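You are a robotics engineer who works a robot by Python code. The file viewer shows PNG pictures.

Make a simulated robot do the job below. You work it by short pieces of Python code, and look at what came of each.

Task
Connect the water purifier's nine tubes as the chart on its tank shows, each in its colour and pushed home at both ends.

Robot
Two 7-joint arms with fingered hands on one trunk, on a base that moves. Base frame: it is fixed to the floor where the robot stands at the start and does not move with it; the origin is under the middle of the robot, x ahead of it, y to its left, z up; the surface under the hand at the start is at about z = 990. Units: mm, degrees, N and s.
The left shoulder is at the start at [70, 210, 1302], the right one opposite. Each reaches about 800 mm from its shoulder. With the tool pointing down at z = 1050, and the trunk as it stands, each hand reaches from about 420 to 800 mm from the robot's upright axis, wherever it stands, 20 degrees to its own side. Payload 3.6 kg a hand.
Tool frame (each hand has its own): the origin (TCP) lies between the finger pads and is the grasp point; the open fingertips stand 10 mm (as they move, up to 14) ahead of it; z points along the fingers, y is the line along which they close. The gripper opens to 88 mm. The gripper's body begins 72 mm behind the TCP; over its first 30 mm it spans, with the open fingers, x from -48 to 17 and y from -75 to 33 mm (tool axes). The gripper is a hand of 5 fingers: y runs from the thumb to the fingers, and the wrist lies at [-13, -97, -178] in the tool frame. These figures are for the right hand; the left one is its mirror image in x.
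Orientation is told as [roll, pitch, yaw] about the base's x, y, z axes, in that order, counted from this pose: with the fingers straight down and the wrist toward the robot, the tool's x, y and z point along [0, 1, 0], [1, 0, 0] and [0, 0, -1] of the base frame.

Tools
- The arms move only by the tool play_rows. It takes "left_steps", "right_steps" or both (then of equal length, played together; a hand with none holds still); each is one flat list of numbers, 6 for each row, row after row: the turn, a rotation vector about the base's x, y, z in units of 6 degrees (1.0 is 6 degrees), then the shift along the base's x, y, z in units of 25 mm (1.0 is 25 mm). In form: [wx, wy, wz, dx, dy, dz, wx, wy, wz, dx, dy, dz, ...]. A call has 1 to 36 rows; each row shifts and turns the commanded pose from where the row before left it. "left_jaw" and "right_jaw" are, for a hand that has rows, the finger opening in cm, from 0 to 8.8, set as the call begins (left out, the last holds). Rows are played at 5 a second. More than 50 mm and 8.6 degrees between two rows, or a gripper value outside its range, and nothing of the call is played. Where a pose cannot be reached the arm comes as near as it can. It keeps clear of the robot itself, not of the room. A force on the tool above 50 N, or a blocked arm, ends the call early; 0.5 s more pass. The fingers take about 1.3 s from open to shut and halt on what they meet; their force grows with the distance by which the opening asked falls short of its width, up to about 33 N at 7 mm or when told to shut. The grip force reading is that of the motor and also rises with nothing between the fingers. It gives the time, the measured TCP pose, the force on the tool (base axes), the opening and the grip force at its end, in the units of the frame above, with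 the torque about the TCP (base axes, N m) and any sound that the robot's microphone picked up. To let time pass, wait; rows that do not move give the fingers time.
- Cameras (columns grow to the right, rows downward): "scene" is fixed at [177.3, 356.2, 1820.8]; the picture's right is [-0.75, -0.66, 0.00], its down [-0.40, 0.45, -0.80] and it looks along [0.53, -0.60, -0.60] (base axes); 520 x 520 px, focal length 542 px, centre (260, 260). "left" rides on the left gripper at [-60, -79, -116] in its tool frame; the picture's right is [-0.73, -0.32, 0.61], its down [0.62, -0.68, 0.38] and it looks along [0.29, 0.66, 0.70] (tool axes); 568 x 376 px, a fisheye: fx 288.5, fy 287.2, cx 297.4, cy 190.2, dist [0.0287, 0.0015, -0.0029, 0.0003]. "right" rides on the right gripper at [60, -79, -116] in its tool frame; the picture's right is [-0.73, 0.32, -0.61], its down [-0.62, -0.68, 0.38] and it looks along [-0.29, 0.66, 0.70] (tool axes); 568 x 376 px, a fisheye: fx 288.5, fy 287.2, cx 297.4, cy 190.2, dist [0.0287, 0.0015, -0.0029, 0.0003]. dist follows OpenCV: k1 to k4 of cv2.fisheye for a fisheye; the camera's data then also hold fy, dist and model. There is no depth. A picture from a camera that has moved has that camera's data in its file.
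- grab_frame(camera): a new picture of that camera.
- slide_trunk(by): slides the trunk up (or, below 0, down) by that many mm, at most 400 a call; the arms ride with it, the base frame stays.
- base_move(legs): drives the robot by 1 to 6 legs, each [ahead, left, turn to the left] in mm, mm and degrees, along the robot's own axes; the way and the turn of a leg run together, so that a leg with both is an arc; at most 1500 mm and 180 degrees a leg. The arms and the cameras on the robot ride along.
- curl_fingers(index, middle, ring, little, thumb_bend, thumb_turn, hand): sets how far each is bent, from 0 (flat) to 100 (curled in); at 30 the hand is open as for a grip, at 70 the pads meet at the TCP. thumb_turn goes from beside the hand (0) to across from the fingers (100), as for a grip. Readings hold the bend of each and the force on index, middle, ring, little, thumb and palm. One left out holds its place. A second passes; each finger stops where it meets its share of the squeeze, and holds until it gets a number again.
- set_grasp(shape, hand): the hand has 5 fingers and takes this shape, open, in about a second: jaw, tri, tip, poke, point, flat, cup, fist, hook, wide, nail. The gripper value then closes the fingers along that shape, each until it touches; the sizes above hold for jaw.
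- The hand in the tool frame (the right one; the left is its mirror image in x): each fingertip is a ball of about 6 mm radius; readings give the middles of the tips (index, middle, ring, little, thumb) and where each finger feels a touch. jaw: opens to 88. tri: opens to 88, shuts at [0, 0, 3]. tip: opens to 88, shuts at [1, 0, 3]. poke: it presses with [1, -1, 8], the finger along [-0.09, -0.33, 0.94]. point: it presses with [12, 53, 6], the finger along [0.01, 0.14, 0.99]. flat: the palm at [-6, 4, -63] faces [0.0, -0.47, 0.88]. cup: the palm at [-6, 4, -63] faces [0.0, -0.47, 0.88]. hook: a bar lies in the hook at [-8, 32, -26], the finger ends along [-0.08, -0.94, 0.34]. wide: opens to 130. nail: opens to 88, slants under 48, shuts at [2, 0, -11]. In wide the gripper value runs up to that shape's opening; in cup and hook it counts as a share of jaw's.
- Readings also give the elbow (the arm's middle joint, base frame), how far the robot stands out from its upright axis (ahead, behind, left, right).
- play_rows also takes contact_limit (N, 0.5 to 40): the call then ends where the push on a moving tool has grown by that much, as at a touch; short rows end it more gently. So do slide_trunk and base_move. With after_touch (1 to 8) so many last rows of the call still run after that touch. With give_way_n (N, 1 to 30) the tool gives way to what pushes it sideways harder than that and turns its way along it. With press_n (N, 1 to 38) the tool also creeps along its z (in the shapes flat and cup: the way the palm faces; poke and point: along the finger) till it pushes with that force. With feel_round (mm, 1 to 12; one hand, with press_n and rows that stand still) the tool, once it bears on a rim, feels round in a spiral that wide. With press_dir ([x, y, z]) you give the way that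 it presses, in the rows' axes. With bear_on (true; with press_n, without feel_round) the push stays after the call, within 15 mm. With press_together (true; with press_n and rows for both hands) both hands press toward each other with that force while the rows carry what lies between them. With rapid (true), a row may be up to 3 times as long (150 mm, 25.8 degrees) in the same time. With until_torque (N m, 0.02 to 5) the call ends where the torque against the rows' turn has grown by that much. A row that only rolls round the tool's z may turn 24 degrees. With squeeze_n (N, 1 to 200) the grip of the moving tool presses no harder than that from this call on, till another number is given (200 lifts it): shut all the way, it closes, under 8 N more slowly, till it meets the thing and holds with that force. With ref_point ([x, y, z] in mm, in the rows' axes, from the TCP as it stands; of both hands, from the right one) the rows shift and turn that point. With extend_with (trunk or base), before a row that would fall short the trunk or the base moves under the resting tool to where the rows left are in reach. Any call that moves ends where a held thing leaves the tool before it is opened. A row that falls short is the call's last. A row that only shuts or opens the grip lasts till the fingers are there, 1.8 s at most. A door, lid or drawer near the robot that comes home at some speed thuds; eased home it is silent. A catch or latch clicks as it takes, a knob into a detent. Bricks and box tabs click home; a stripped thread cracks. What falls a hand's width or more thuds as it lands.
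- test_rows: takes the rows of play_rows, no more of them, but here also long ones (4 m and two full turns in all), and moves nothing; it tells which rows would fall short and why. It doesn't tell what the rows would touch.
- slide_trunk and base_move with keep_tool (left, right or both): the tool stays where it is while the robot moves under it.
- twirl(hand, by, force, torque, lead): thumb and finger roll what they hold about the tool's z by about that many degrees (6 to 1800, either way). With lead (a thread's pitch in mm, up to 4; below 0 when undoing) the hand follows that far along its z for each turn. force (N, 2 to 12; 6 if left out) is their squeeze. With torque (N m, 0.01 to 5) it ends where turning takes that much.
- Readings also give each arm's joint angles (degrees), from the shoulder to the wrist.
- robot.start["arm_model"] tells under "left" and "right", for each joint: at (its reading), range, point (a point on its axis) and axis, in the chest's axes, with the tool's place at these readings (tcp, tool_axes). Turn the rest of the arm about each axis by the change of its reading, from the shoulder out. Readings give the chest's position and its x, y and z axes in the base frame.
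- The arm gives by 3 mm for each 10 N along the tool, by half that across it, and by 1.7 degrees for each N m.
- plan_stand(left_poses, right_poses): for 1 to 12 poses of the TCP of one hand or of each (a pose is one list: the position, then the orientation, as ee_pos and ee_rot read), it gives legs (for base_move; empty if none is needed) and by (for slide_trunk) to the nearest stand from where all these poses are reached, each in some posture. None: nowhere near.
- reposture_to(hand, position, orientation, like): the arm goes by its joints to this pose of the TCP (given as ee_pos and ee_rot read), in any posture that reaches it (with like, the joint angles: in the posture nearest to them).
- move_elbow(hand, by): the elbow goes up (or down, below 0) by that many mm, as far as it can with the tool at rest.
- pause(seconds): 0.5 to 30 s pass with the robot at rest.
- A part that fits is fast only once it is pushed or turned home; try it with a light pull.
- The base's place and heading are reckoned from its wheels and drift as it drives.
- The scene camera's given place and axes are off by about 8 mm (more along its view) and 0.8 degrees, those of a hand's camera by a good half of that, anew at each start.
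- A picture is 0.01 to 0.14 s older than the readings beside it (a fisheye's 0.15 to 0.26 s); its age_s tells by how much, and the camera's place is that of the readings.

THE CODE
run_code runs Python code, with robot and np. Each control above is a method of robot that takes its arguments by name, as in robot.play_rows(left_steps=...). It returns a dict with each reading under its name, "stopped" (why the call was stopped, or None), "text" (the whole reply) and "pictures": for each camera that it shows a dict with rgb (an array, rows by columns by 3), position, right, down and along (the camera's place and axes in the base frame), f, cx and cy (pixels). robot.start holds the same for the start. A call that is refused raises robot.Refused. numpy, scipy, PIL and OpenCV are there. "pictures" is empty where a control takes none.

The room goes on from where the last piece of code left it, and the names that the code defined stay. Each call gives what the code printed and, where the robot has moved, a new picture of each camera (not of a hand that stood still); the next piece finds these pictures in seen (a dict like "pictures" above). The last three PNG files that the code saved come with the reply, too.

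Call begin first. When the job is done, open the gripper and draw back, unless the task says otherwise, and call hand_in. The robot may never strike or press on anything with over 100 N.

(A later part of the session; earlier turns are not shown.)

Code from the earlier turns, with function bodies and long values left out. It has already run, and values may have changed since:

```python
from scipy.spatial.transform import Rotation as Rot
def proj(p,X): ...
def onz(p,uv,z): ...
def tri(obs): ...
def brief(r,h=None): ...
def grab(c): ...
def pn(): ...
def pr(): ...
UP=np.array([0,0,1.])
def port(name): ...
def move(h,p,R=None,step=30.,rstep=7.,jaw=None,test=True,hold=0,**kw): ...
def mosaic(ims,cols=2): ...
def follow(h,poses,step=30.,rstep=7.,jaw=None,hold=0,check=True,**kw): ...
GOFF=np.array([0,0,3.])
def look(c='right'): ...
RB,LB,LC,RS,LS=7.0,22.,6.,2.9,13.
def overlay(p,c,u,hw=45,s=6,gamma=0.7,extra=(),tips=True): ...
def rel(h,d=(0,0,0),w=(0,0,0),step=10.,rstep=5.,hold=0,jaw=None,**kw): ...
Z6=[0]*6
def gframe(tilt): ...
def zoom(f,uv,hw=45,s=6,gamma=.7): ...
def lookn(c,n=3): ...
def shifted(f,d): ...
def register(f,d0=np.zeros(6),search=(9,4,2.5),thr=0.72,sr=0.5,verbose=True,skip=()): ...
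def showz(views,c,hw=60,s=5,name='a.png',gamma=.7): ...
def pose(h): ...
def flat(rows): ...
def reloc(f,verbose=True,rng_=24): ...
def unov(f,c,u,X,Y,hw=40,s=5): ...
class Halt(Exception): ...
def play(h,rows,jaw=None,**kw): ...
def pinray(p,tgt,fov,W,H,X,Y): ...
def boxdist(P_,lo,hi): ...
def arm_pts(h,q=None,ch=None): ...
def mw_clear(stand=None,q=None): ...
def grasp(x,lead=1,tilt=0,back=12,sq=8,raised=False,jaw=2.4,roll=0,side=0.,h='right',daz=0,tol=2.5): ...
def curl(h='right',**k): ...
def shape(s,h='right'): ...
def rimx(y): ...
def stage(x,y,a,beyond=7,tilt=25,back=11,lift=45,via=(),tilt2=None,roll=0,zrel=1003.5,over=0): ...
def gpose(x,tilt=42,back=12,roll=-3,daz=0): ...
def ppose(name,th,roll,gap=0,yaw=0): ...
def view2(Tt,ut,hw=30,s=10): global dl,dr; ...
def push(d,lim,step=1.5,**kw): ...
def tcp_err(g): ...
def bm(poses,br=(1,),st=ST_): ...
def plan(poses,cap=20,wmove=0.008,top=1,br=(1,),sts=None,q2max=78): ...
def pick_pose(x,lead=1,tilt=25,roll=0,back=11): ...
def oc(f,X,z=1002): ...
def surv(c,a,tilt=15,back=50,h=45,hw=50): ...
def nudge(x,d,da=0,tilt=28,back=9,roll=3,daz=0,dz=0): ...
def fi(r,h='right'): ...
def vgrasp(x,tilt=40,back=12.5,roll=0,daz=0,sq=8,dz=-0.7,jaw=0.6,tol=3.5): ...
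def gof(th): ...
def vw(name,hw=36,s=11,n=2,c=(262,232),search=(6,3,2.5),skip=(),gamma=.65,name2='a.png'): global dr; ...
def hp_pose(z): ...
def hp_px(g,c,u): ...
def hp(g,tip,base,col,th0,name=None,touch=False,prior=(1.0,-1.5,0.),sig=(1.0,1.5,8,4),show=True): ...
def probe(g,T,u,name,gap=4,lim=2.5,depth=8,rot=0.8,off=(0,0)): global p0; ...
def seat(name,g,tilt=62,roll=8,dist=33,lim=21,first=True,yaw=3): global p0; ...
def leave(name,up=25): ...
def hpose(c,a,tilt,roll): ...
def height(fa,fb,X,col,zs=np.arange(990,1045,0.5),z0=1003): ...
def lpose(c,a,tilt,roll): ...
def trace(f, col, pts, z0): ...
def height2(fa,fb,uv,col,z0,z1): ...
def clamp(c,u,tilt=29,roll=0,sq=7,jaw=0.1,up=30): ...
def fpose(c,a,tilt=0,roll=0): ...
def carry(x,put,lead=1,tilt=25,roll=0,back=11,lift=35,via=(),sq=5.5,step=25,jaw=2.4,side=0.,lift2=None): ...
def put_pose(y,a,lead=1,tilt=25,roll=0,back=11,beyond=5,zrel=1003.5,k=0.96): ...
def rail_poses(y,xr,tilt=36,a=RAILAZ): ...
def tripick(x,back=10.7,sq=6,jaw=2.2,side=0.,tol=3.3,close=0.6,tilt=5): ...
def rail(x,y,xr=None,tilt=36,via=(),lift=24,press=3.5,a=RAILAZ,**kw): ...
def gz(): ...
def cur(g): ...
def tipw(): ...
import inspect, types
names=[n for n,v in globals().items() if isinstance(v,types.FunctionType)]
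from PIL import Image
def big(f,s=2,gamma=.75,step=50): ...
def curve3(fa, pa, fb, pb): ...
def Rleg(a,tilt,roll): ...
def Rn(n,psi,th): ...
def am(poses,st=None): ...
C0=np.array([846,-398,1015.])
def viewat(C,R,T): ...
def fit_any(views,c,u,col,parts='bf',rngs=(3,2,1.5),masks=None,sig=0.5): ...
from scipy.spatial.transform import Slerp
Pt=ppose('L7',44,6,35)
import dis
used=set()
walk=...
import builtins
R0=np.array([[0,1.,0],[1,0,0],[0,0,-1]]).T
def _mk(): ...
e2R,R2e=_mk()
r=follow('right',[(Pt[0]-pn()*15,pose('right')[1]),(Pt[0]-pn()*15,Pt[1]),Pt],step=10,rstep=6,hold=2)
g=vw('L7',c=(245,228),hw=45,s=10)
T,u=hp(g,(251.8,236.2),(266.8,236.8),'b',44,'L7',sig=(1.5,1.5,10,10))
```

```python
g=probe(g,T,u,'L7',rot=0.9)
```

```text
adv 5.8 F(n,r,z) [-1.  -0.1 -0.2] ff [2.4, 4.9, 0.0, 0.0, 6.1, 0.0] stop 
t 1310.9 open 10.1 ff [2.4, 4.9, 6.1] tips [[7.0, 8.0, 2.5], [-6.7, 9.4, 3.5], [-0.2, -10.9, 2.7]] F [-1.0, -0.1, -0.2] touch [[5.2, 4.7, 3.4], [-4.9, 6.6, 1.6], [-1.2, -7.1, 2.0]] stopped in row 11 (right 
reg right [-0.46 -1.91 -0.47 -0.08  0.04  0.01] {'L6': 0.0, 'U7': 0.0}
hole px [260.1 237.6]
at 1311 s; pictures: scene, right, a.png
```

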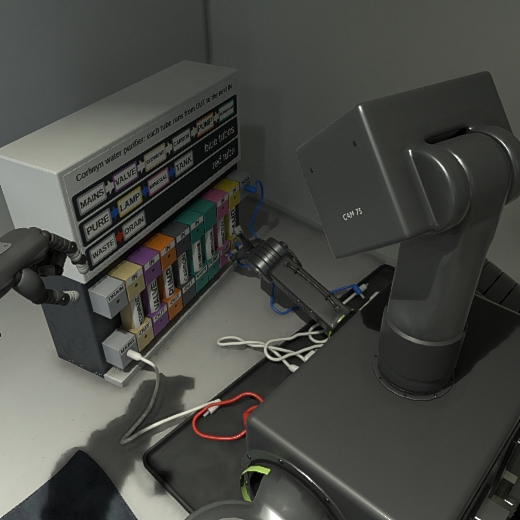

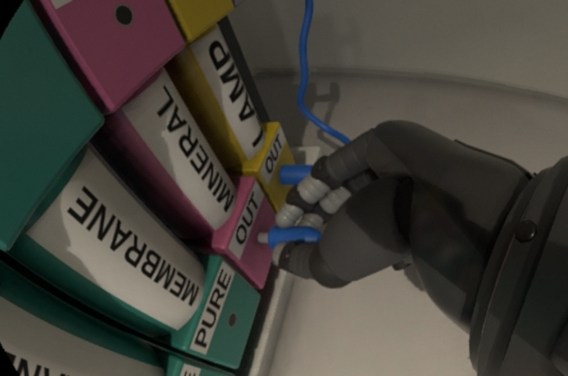

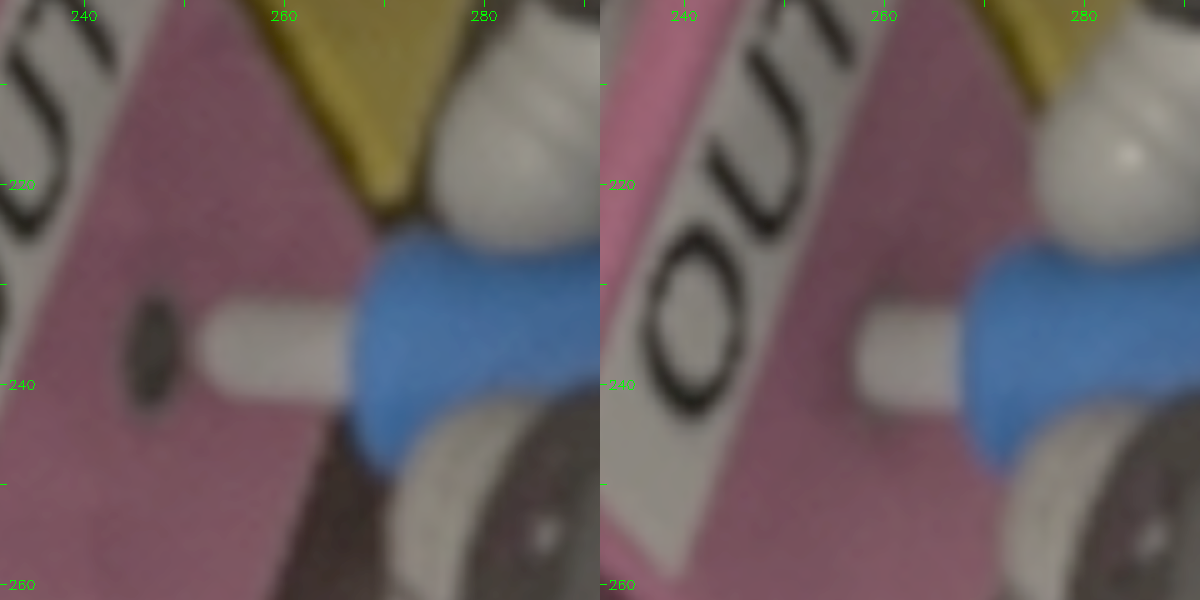

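```python
ok=seat('L7',g)
```

```text
err [-0.5 -2.1 -0.4]
adv 6.4 F(n,r,z) [-4.9 -0.3  0.6] ff [2.2, 5.5, 0.0, 0.0, 6.9, 0.0] stop 
t 1312.8 open 10.3 ff [2.2, 5.5, 6.9] tips [[7.0, 8.0, 2.5], [-6.7, 9.4, 3.5], [-0.7, -11.0, 1.6]] F [-4.9, -0.7, 0.6] touch [[5.4, 5.4, 4.8], [-5.0, 7.2, 1.6], [-2.3, -7.4, 2.2]] stopped in row 5 (right h
t 1318.8 open 0.0 ff [0.1, 0.0, 0.1] tips [[8.1, 1.2, 4.3], [-7.6, 2.7, 1.8], [-0.2, 0.3, 0.3]] F [0.1, -0.01, 0.1] touch [] 
adv 16.2 F(n,r,z) [0.  0.  0.1] ff [0.0, 0.1, 0.0, 0.0, 0.0, 0.1]  
t 1322.2 open 0.0 ff [0.0, 0.1, 0.0] tips [[8.1, 1.2, 4.3], [-7.6, 2.7, 1.8], [-0.2, 0.3, 0.3]] F [0.0, 0.0, 0.1] touch [] 
NO SNAP L7
at 1325 s; pictures: scene, right, a.png
```

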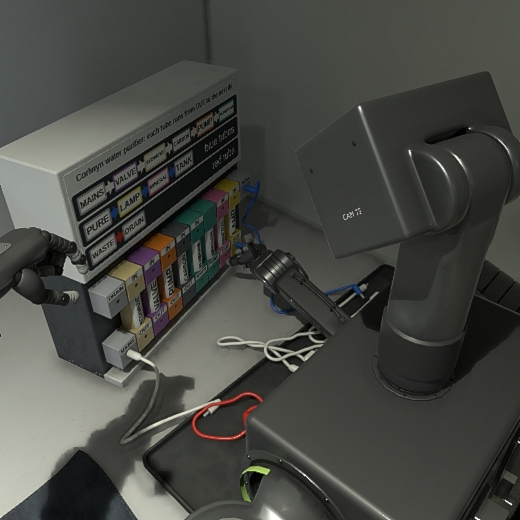

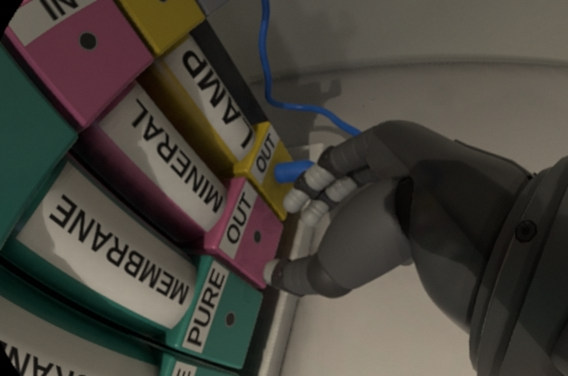

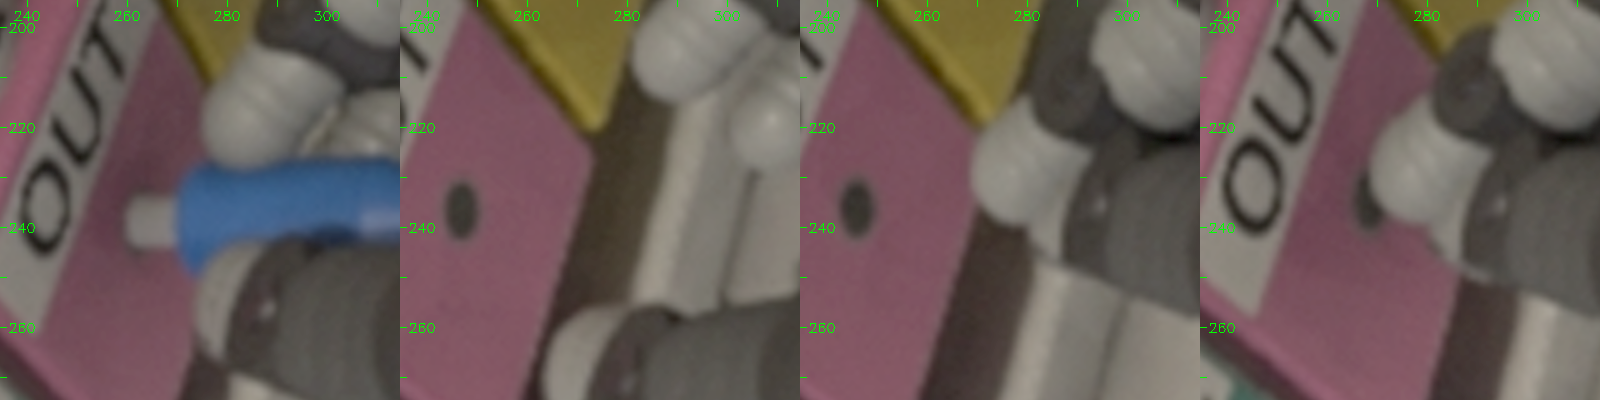

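```python
fs=grab('scene'); fl=look('left') if 'c' in inspect.signature(look).parameters else grab('left')
f=look()
Image.fromarray(mosaic([zoom(fs,(258,255),50,7,.6),zoom(fl,proj(fl,gz())[0],50,7,.5)],2)).save('a.png'); Image.fromarray(big(f,gamma=.6)).save('b.png')
```

```text
at 1325 s; pictures: a.png, b.png
```

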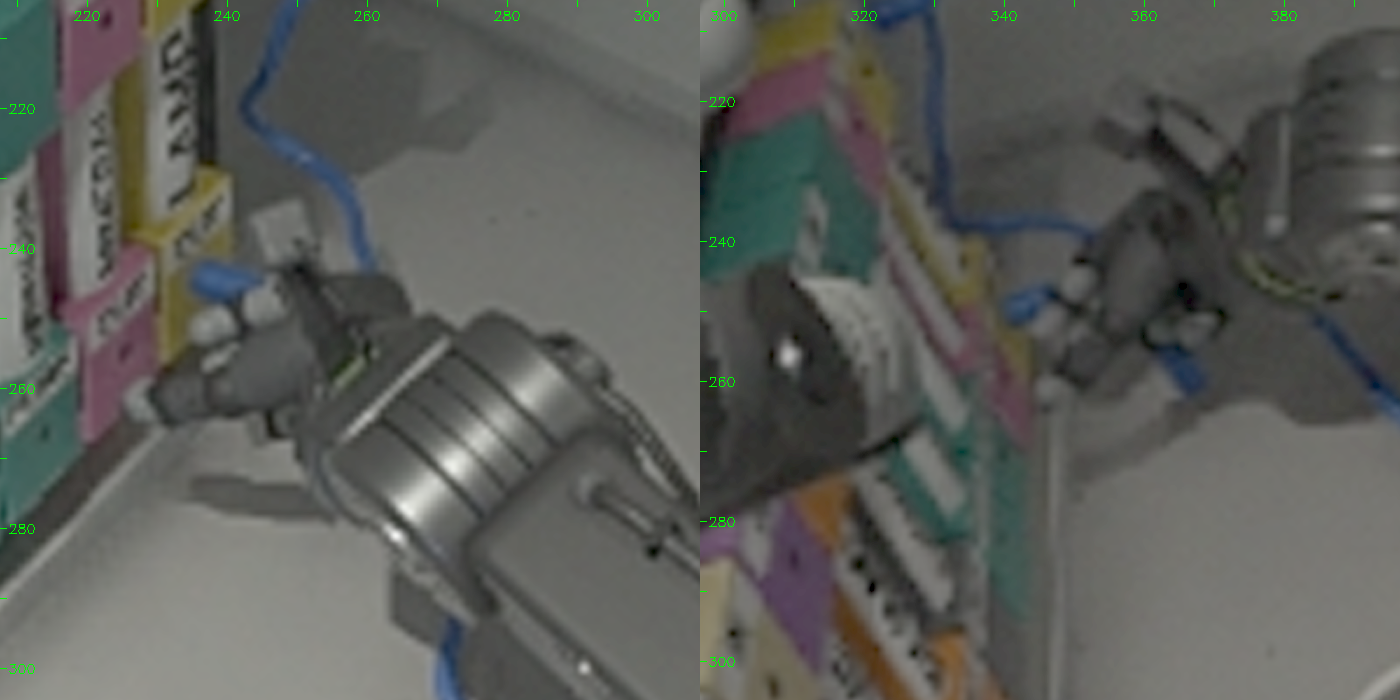

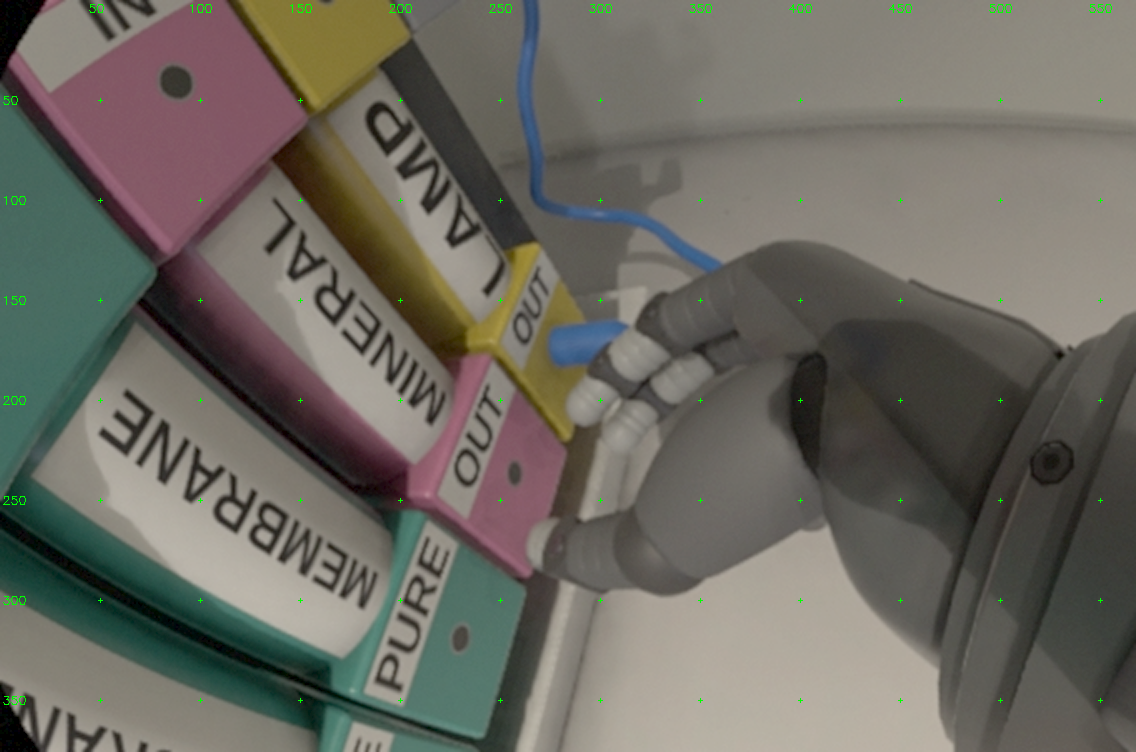

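```python
r=rel('right',-pn()*12+UP*25-pr()*8,step=5,hold=1); fl=look('left'); ims_=[zoom(fl,(360,250),40,7,.5)]
r=rel('right',-pn()*60+UP*20-pr()*10,step=10,hold=3); fl=look('left'); ims_.append(zoom(fl,(360,250),40,7,.5))
Image.fromarray(mosaic(ims_,2)).save('a.png')
```

```text
at 1328 s; pictures: scene, right, a.png
```

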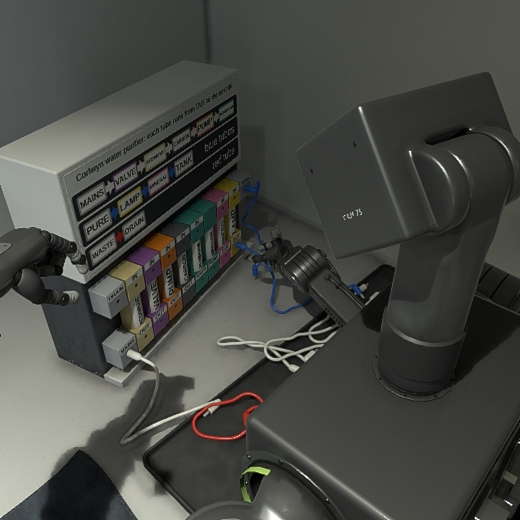

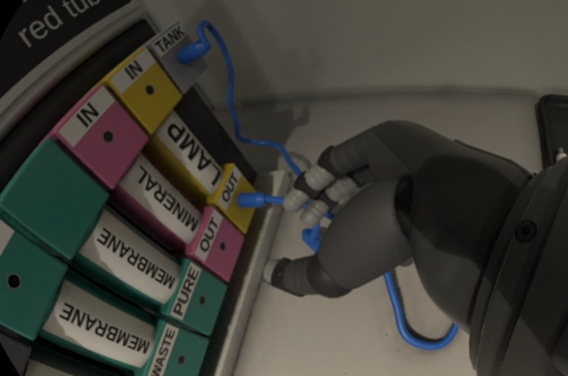

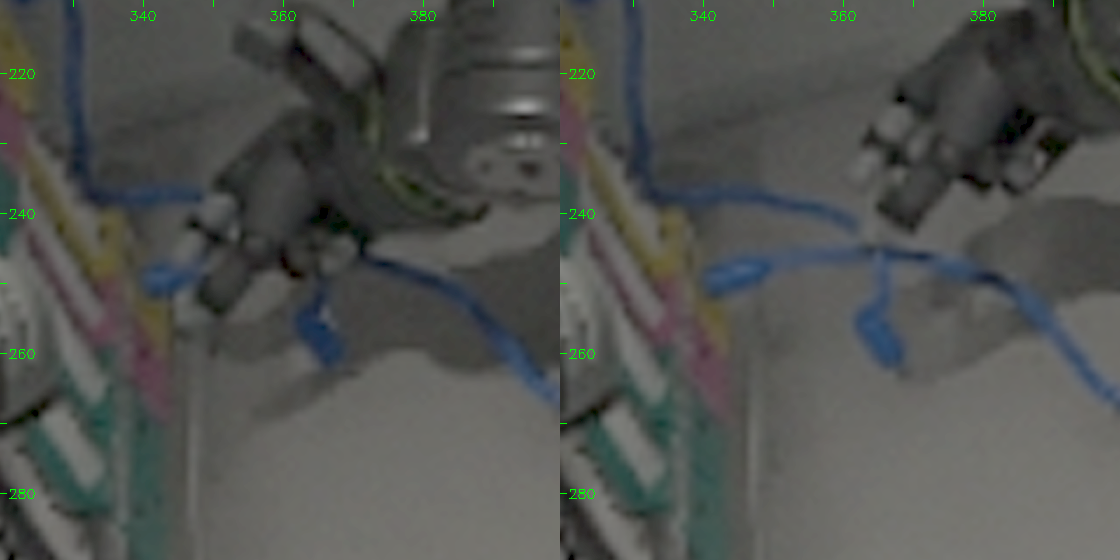

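```python
Vd=(np.array([805,-395,1080.]),Rn(-UP,35,55)); Vc=(np.array([850,-375,1088.]),Rn(-UP,-2,62))
r=follow('right',[(np.array([805,-375,1110.]),Rn(-UP,35,55)),Vd],hold=2,step=20,jaw=2.5); f=lookn('right',2); g4,d,obs=register(f,np.array([1.5,0.5,0.5,0,0,0]),search=(6,3,2.5)); e4=tcp_err(g4)
r=follow('right',[Vc],hold=2,step=15); f=lookn('right',2); g3,d,obs=register(f,np.array([2,0.5,1.,0,0,0]),search=(6,3,2.5)); e3=tcp_err(g3); print(e3,e4)
showz([g3,g4],C0+UP*8,hw=50,s=6); brief(r,'right')
```

```text
reg right [ 1.19 -0.83 -1.07 -0.03  0.08 -0.06] {'L5': 0.06, 'L6': 0.06, 'U5': 0.02}
reg right [ 2.82  0.81  0.07  0.13  0.29 -0.13] {'L5': 0.12, 'L6': 0.05, 'L7': 0.14, 'U7': 0.08}
[ 2.21  0.81 -0.57] [ 1.06 -1.01 -1.22]
right pos [825.6, -398.8, 1087.8] rot [-28.1, 0.3, -3.6] F [-0.1, -0.1, -0.3] open 22.0 grip 0.0 q [44.0, 46.9, -43.2, 85.0, 20.6, -72.5, 20.6] elbow [450.3, -407.9, 1237.6]
stopped None base [223.8, 17.8, -1.6] out [664.0, 267.0, 561.0, 497.0] chest [227.0, 19.3, 1382.6]
at 1336 s; pictures: scene, right, a.png
```

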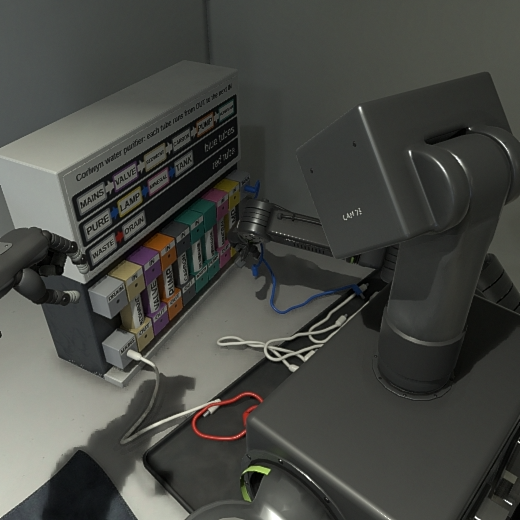

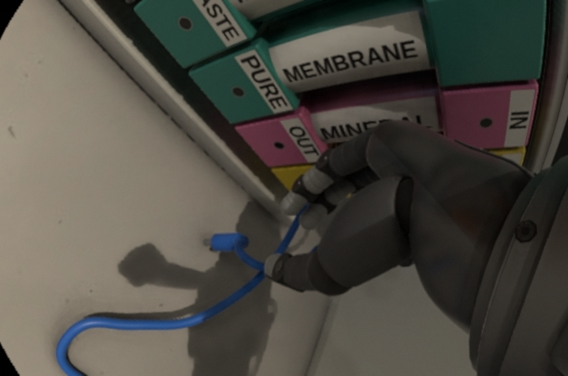

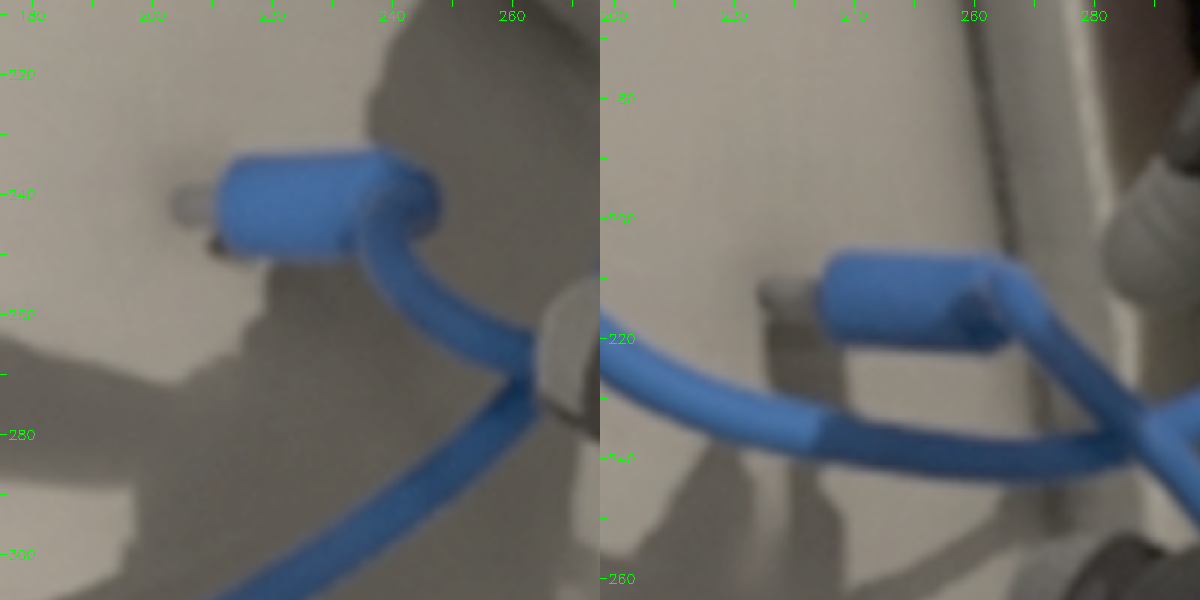

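```python
T,e=tri([(g3,(205.5,241.7)),(g4,(226,213))]); B,e2=tri([(g3,(244.5,241)),(g4,(265,214.5))]); print(T,B,e,e2,np.linalg.norm(T-B))
u=(T-B)/np.linalg.norm(T-B); c,u=fit_any([g3,g4],T-u*11.5,u,'b')
Image.fromarray(mosaic([overlay(f,c,u,hw=40,s=5,tips=False) for f in (g3,g4)],2)).save('b.png')
def sgrasp(c,u,psi,th,back,err,pre=True):
    R=Rn(u,psi,th); p=c-back*u-np.array(err)-R@GOFF; up_=np.cross(R[:,1],u); am([(p,R)])
    r=follow('right',[(p+up_*45+UP*45,R),(p+up_*30+UP*8,R)],hold=1,step=15,jaw=2.5)
    r=move('right',p+up_*14+UP*2,R,step=5,hold=1,test=False)
    r=move('right',p,R,step=3,hold=1,test=False,contact_limit=2); fi(r); f0=look()
    return p,R,up_,f0
p,R,up_,f0=sgrasp(c,u,12,42,15,(1.6,0,-0.8))
Image.fromarray(overlay(f0,c-[1.6,0,-.8],u,hw=50,s=6)).save('a.png')
```

```text
[ 860.66 -402.28  989.66] [ 864.65 -402.45 1026.72] [array([0.3, 0. ]), array([-0.2, -0.2])] [array([-1.4, -0.2]), array([1.2, 0.7])] 37.26812614196727
c [ 861.6 -401.7 1002.2] u [-0.06  0.   -1.  ] [26, 26] 0.3
[ 861. -400. 1020.] (12, [34, -9, 37, 74, 152, 43, 119], [494, -154, 1143]) (30, [27, 7, 12, 74, -20, -51, -38], [466, -228, 1125])
t 1340.6 open 22.0 ff [0.0, 0.0, 0.1] tips [[6.9, 18.2, 3.6], [-6.8, 18.5, 3.4], [-0.3, -18.7, 3.0]] F [0.5, -0.2, 0.1] touch []
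at 1341 s; pictures: scene, right, b.png, a.png
```

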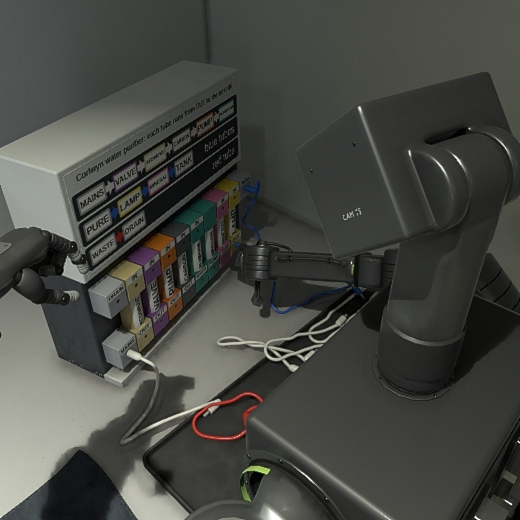

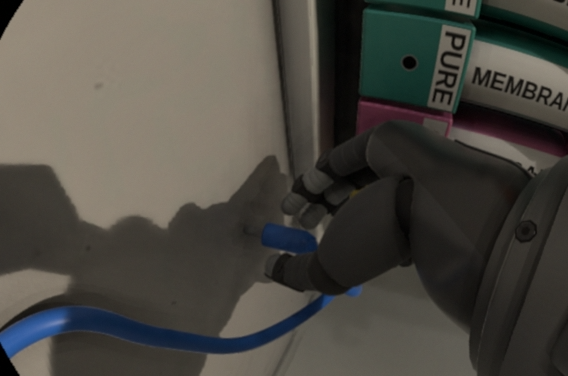

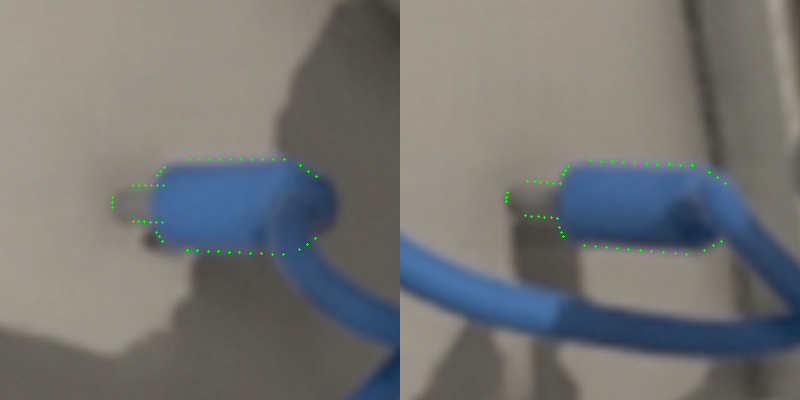

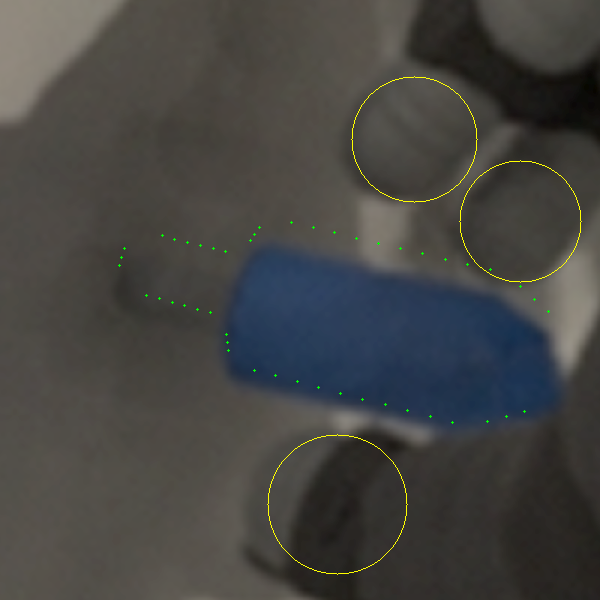

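```python
f0=lookn('right',3); g0,d,obs=register(f0,np.array([1.6,0,-.8,0,0,0]),search=(6,3,2.5)); print(tcp_err(g0))
c2,u2=fit_any([g0,g3,g4],c,u,'b'); c3,u3=fit_any([g0],c,u,'b',sig=0.1)
p_,R_=g0['tcp']
for cc,uu in ((c,u),(c2,u2),(c3,u3)):
    a_,y_,v_=gframe(42); G_=R_.T@(cc-15*uu-p_)-GOFF; print('along,y,v',np.round([G_@a_,G_@y_,G_@v_],1),'u',(R_.T@uu).round(2))
Image.fromarray(mosaic([overlay(g0,c2,u2,hw=50,s=6),zoom(g0,(270,235),50,6,.5)],2)).save('a.png')
```

```text
register: too few 1
[ 1.6  0.  -0.8]
c [ 861.1 -401.7 1002.5] u [-0.04  0.   -1.  ] [20, 26, 26] 0.32
c [ 867.4 -410.4  998.3] u [-0.09  0.01 -1.  ] [26] 0.08
along,y,v [-0.4 -0.1  0. ] u [ 0.74 -0.01  0.67]
along,y,v [-0.8 -0.9  0.2] u [0.74 0.01 0.67]
along,y,v [ 3.1  4.4 -9.9] u [ 0.75 -0.03  0.66]
at 1341 s; pictures: a.png
```

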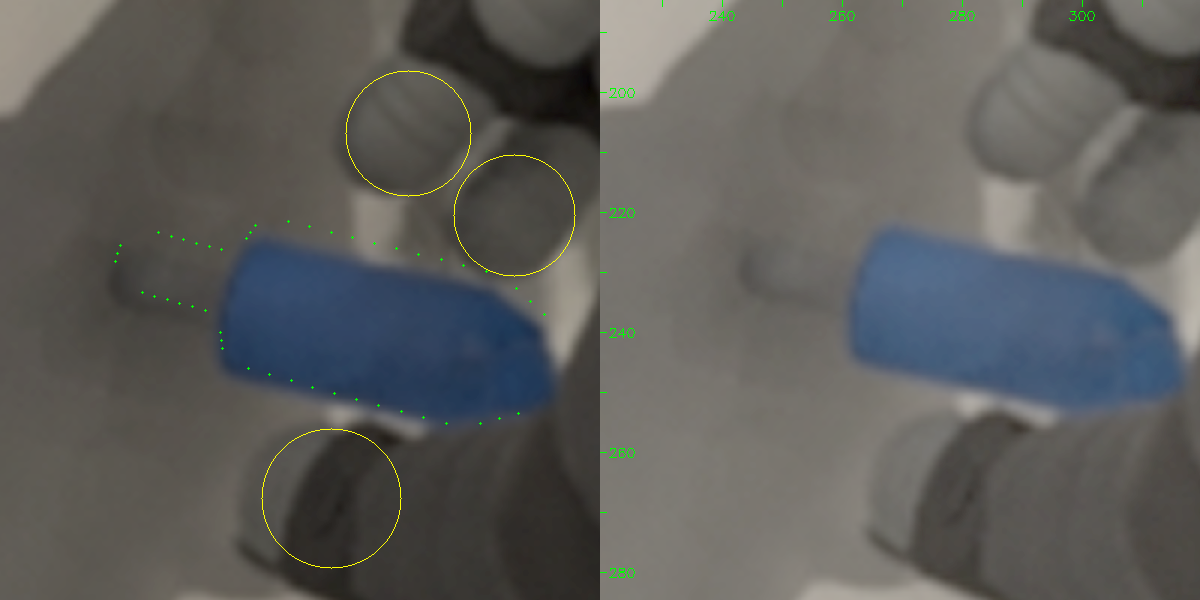

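```python
print(RB,RS,LB,LS)
S_=onz(g0,(247.6,230),990+RS-0.5); print(S_, c+(LS-RS)*u)
r=rel('right',-up_*1.0,step=2,hold=1)
r=play('right',[Z6]*8,jaw=0.6,squeeze_n=7); fi(r); f1=look()
r=rel('right',up_*10+UP*12,step=4,hold=2); fi(r); f2=look()
Image.fromarray(mosaic([zoom(v,(280,235),45,5,.55) for v in (f0,f1,f2)],3)).save('a.png')
```

```text
7.0 2.9 22.0 13.0
[ 857.68 -401.91  992.4 ] [ 860.95 -401.65  992.08]
t 1343.4 open 9.6 ff [4.2, 2.2, 6.2] tips [[6.6, 9.1, 2.3], [-7.1, 10.0, 2.1], [-0.8, -10.9, 2.2]] F [-0.05, 0.17, 0.03] touch [[6.0, 6.3, 4.2], [-5.4, 6.2, 1.6], [-0.3, -6.7, 2.6]] 
t 1344.7 open 9.5 ff [4.1, 2.2, 6.3] tips [[6.6, 9.1, 2.3], [-7.1, 10.0, 2.1], [-0.8, -10.9, 2.2]] F [-0.13, 0.25, 0.11] touch [[6.2, 6.0, 3.9], [-5.9, 5.9, 2.5], [-0.3, -7.3, 1.6]]
at 1345 s; pictures: scene, right, a.png
```

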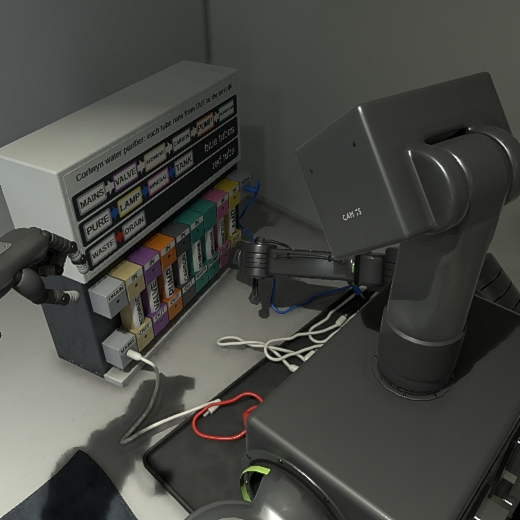

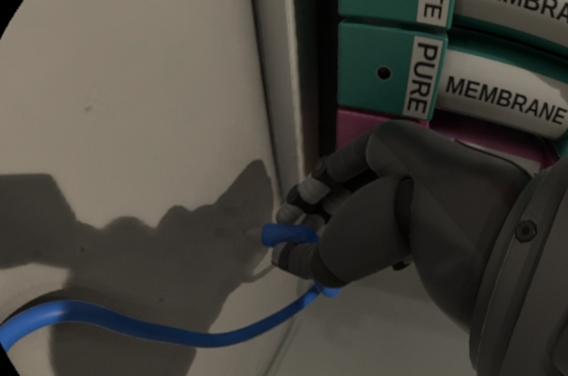

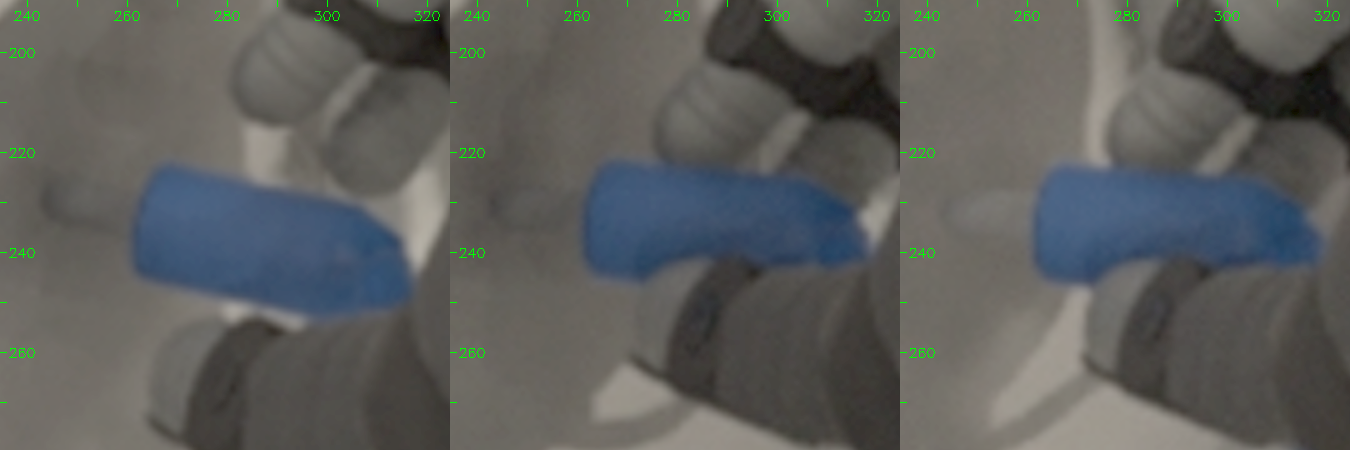

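```python
Pt=ppose('L7',42,6,38); pc_,Rc_=pose('right'); sl=Slerp([0,1],Rot.from_matrix([Rc_,Pt[1]]))
PP=[(np.array([852,-380,1045.]),sl(0.1).as_matrix())]+[(np.array([850,-372,z_]),sl(t).as_matrix()) for t,z_ in ((0.4,1052),(0.7,1058),(1,1060))]+[Pt]
r=follow('right',PP,step=15,rstep=7,hold=2); fi(r); brief(r,'right')
dr=np.zeros(6); g=vw('L7',c=(245,228),hw=45,s=10); fl=look('left'); Image.fromarray(zoom(fl,(355,245),40,7,.5)).save('b.png')
```

```text
t 1349.6 open 9.5 ff [3.7, 2.3, 6.0] tips [[6.6, 9.1, 2.3], [-7.1, 10.0, 2.1], [-0.8, -11.2, 2.4]] F [0.6, 0.07, 0.15] touch [[5.9, 6.0, 3.9], [-5.3, 6.8, 0.9], [0.2, -7.3, 1.6]] 
right pos [840.9, -394.4, 1061.1] rot [41.8, 6.0, -79.0] F [0.2, -0.6, -0.1] open 9.5 grip 7.2 q [21.6, 31.1, -9.8, 87.5, 1.6, -66.3, 104.2] elbow [407.8, -347.3, 1148.4]
stopped None base [223.8, 17.8, -1.6] out [648.0, 267.0, 562.0, 449.0] chest [227.2, 18.4, 1383.6]
reg right [ 1.47 -0.09 -0.56 -0.   -0.01  0.01] {'L6': 0.0, 'L7': 0.0}
hole px [213.4 215.6]
at 1350 s; pictures: scene, right, a.png, b.png
```

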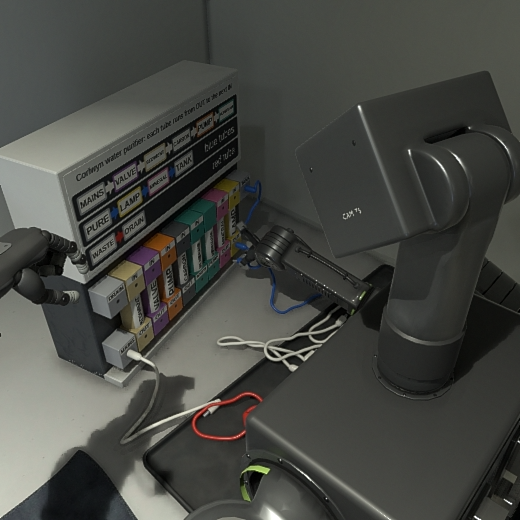

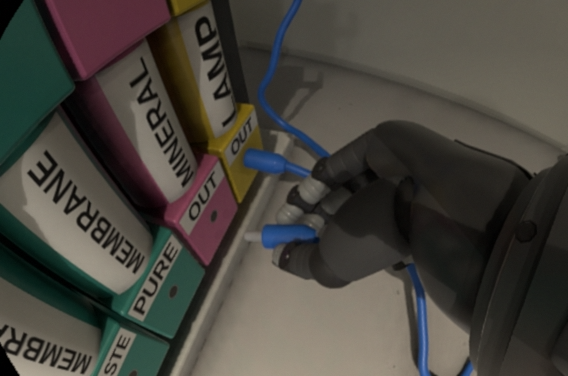

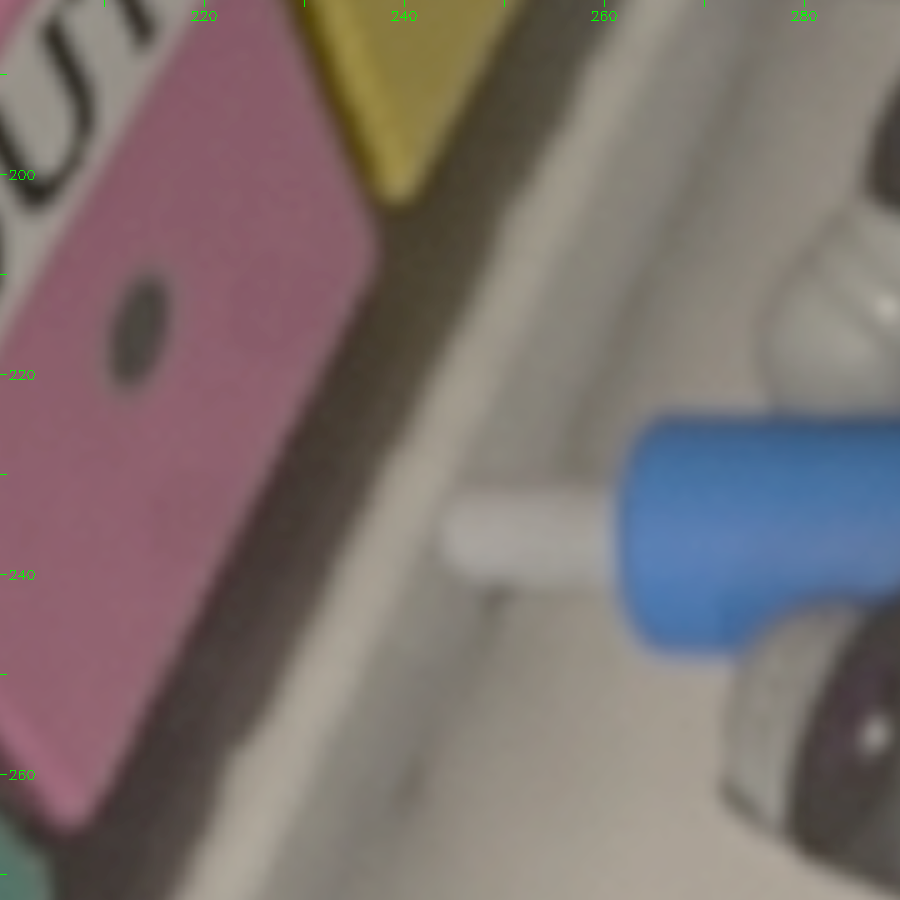

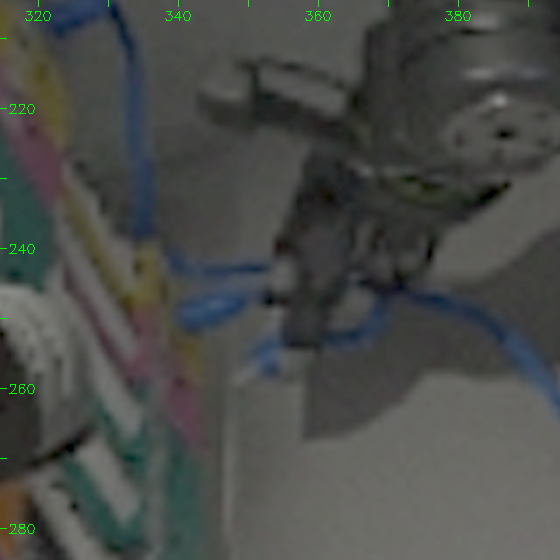

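```python
T,u=hp(g,(243.6,236.2),(261.4,236.0),'b',42,'L7',sig=(1.5,1.5,8,10))
g=probe(g,T,u,'L7',rot=0.85)
```

```text
front,ey,ev,th,yaw [ 16.2   2.   -2.7  49.6 -11.7] cost 1.9 nE 9 apex [243.6 236.1] base [261.4 236.3]
tip rel port (n,r,up): [-20.59  -4.14  -6.58] axis az/el err [12.5 -6.3]
adv 5.5 F(n,r,z) [-1.1 -0.7 -0.4] ff [4.1, 2.5, 0.0, 0.0, 5.9, 0.1] stop 
t 1354.2 open 9.4 ff [4.1, 2.5, 5.9] tips [[6.6, 9.1, 2.3], [-7.1, 10.0, 2.1], [-0.8, -11.2, 2.4]] F [-1.2, 0.5, -0.4] touch [[5.9, 5.9, 4.1], [-5.9, 5.9, 0.9], [0.6, -7.8, 2.5]] stopped in row 12 (right 
register: too few 1
hole px [253.6 235.5]
at 1354 s; pictures: scene, right, b.png, a.png
```

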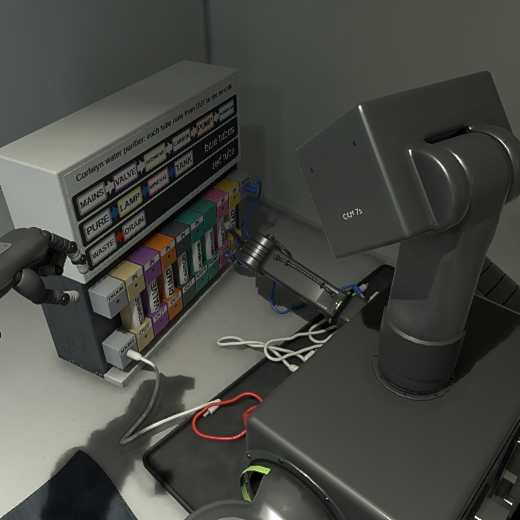

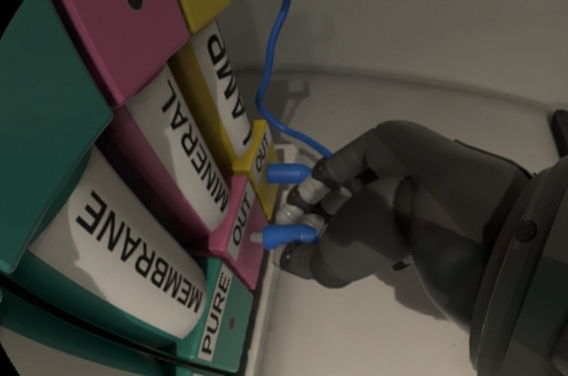

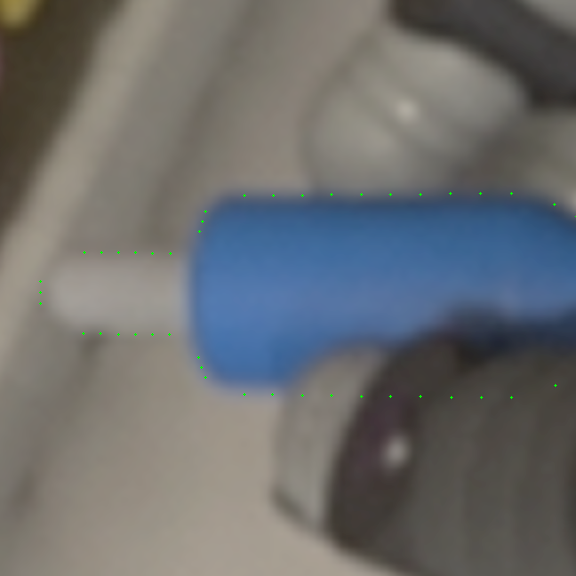

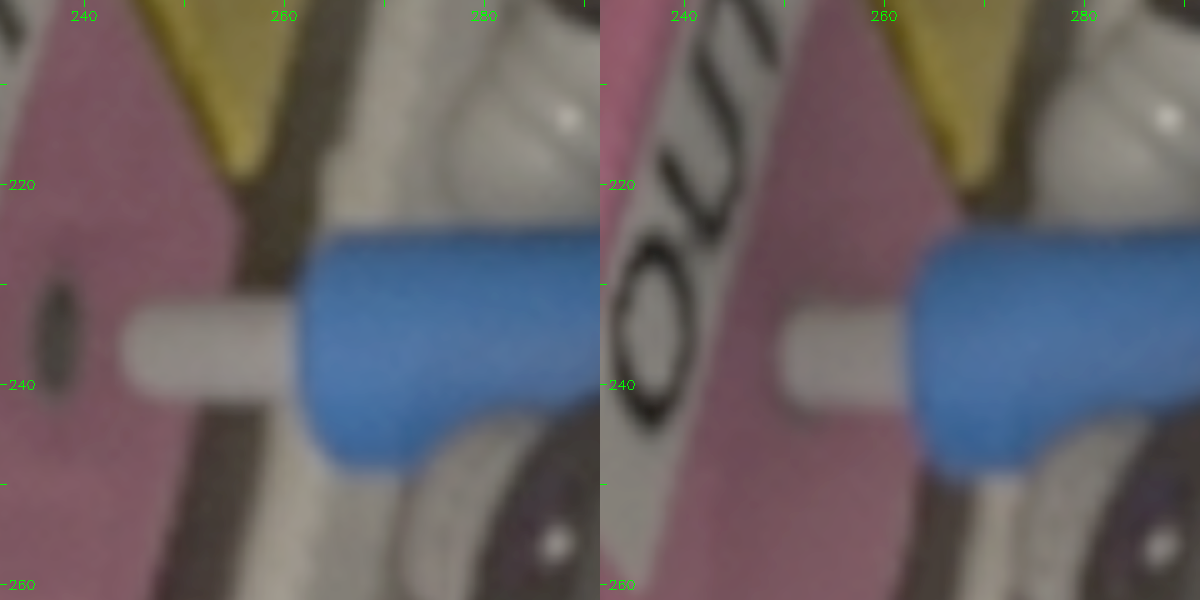

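```python
r=play('right',[Z6]*4,jaw=0.2,squeeze_n=18); fi(r); f0=look()
r=push(6,9,step=1.0); fi(r); f1=look()
Image.fromarray(mosaic([zoom(v,(275,235),40,6,.65) for v in (f0,f1)],2)).save('a.png')
```

```text
t 1355.1 open 7.6 ff [10.0, 7.7, 15.3] tips [[8.3, 9.4, 3.6], [-7.3, 9.3, 2.8], [-0.6, -9.4, 2.4]] F [-0.13, -0.65, 0.18] touch [[6.5, 7.2, 4.4], [-5.4, 6.9, 1.8], [-1.3, -5.3, 2.0]] 
adv 7.0 F(n,r,z) [-8.7  0.2  1.9] ff [9.9, 9.6, 0.0, 0.0, 16.9, 0.0]  
t 1356.7 open 7.6 ff [9.9, 9.6, 16.9] tips [[7.5, 9.0, 3.1], [-7.3, 9.3, 2.8], [-2.8, -9.1, 1.1]] F [-8.5, -1.9, 1.9] touch [[6.2, 6.6, 2.8], [-6.0, 7.4, 1.4], [-1.9, -4.9, 2.1]]
at 1357 s; pictures: scene, a.png
```

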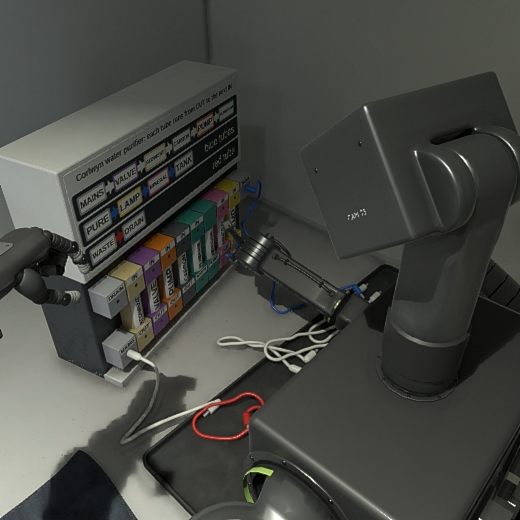

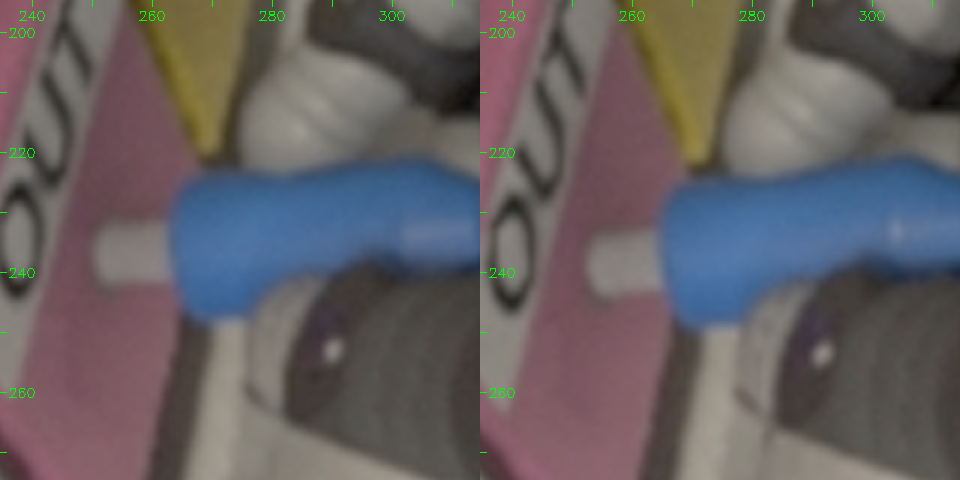

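```python
g=shifted(lookn('right',2),dr*[1,1,1,0,0,0])
cc=port('L7')-8.3*pn(); print(proj(g,port('L7')),proj(g,cc),proj(g,cc-22*pn()))
Image.fromarray(mosaic([overlay(g,cc,pn(),hw=36,s=8,tips=True),zoom(g,(275,235),36,8,.65)],2)).save('a.png')
```

```text
[[254.54 238.96]] [[268.63 239.68]] [[308.01 241.31]]
at 1357 s; pictures: a.png
```

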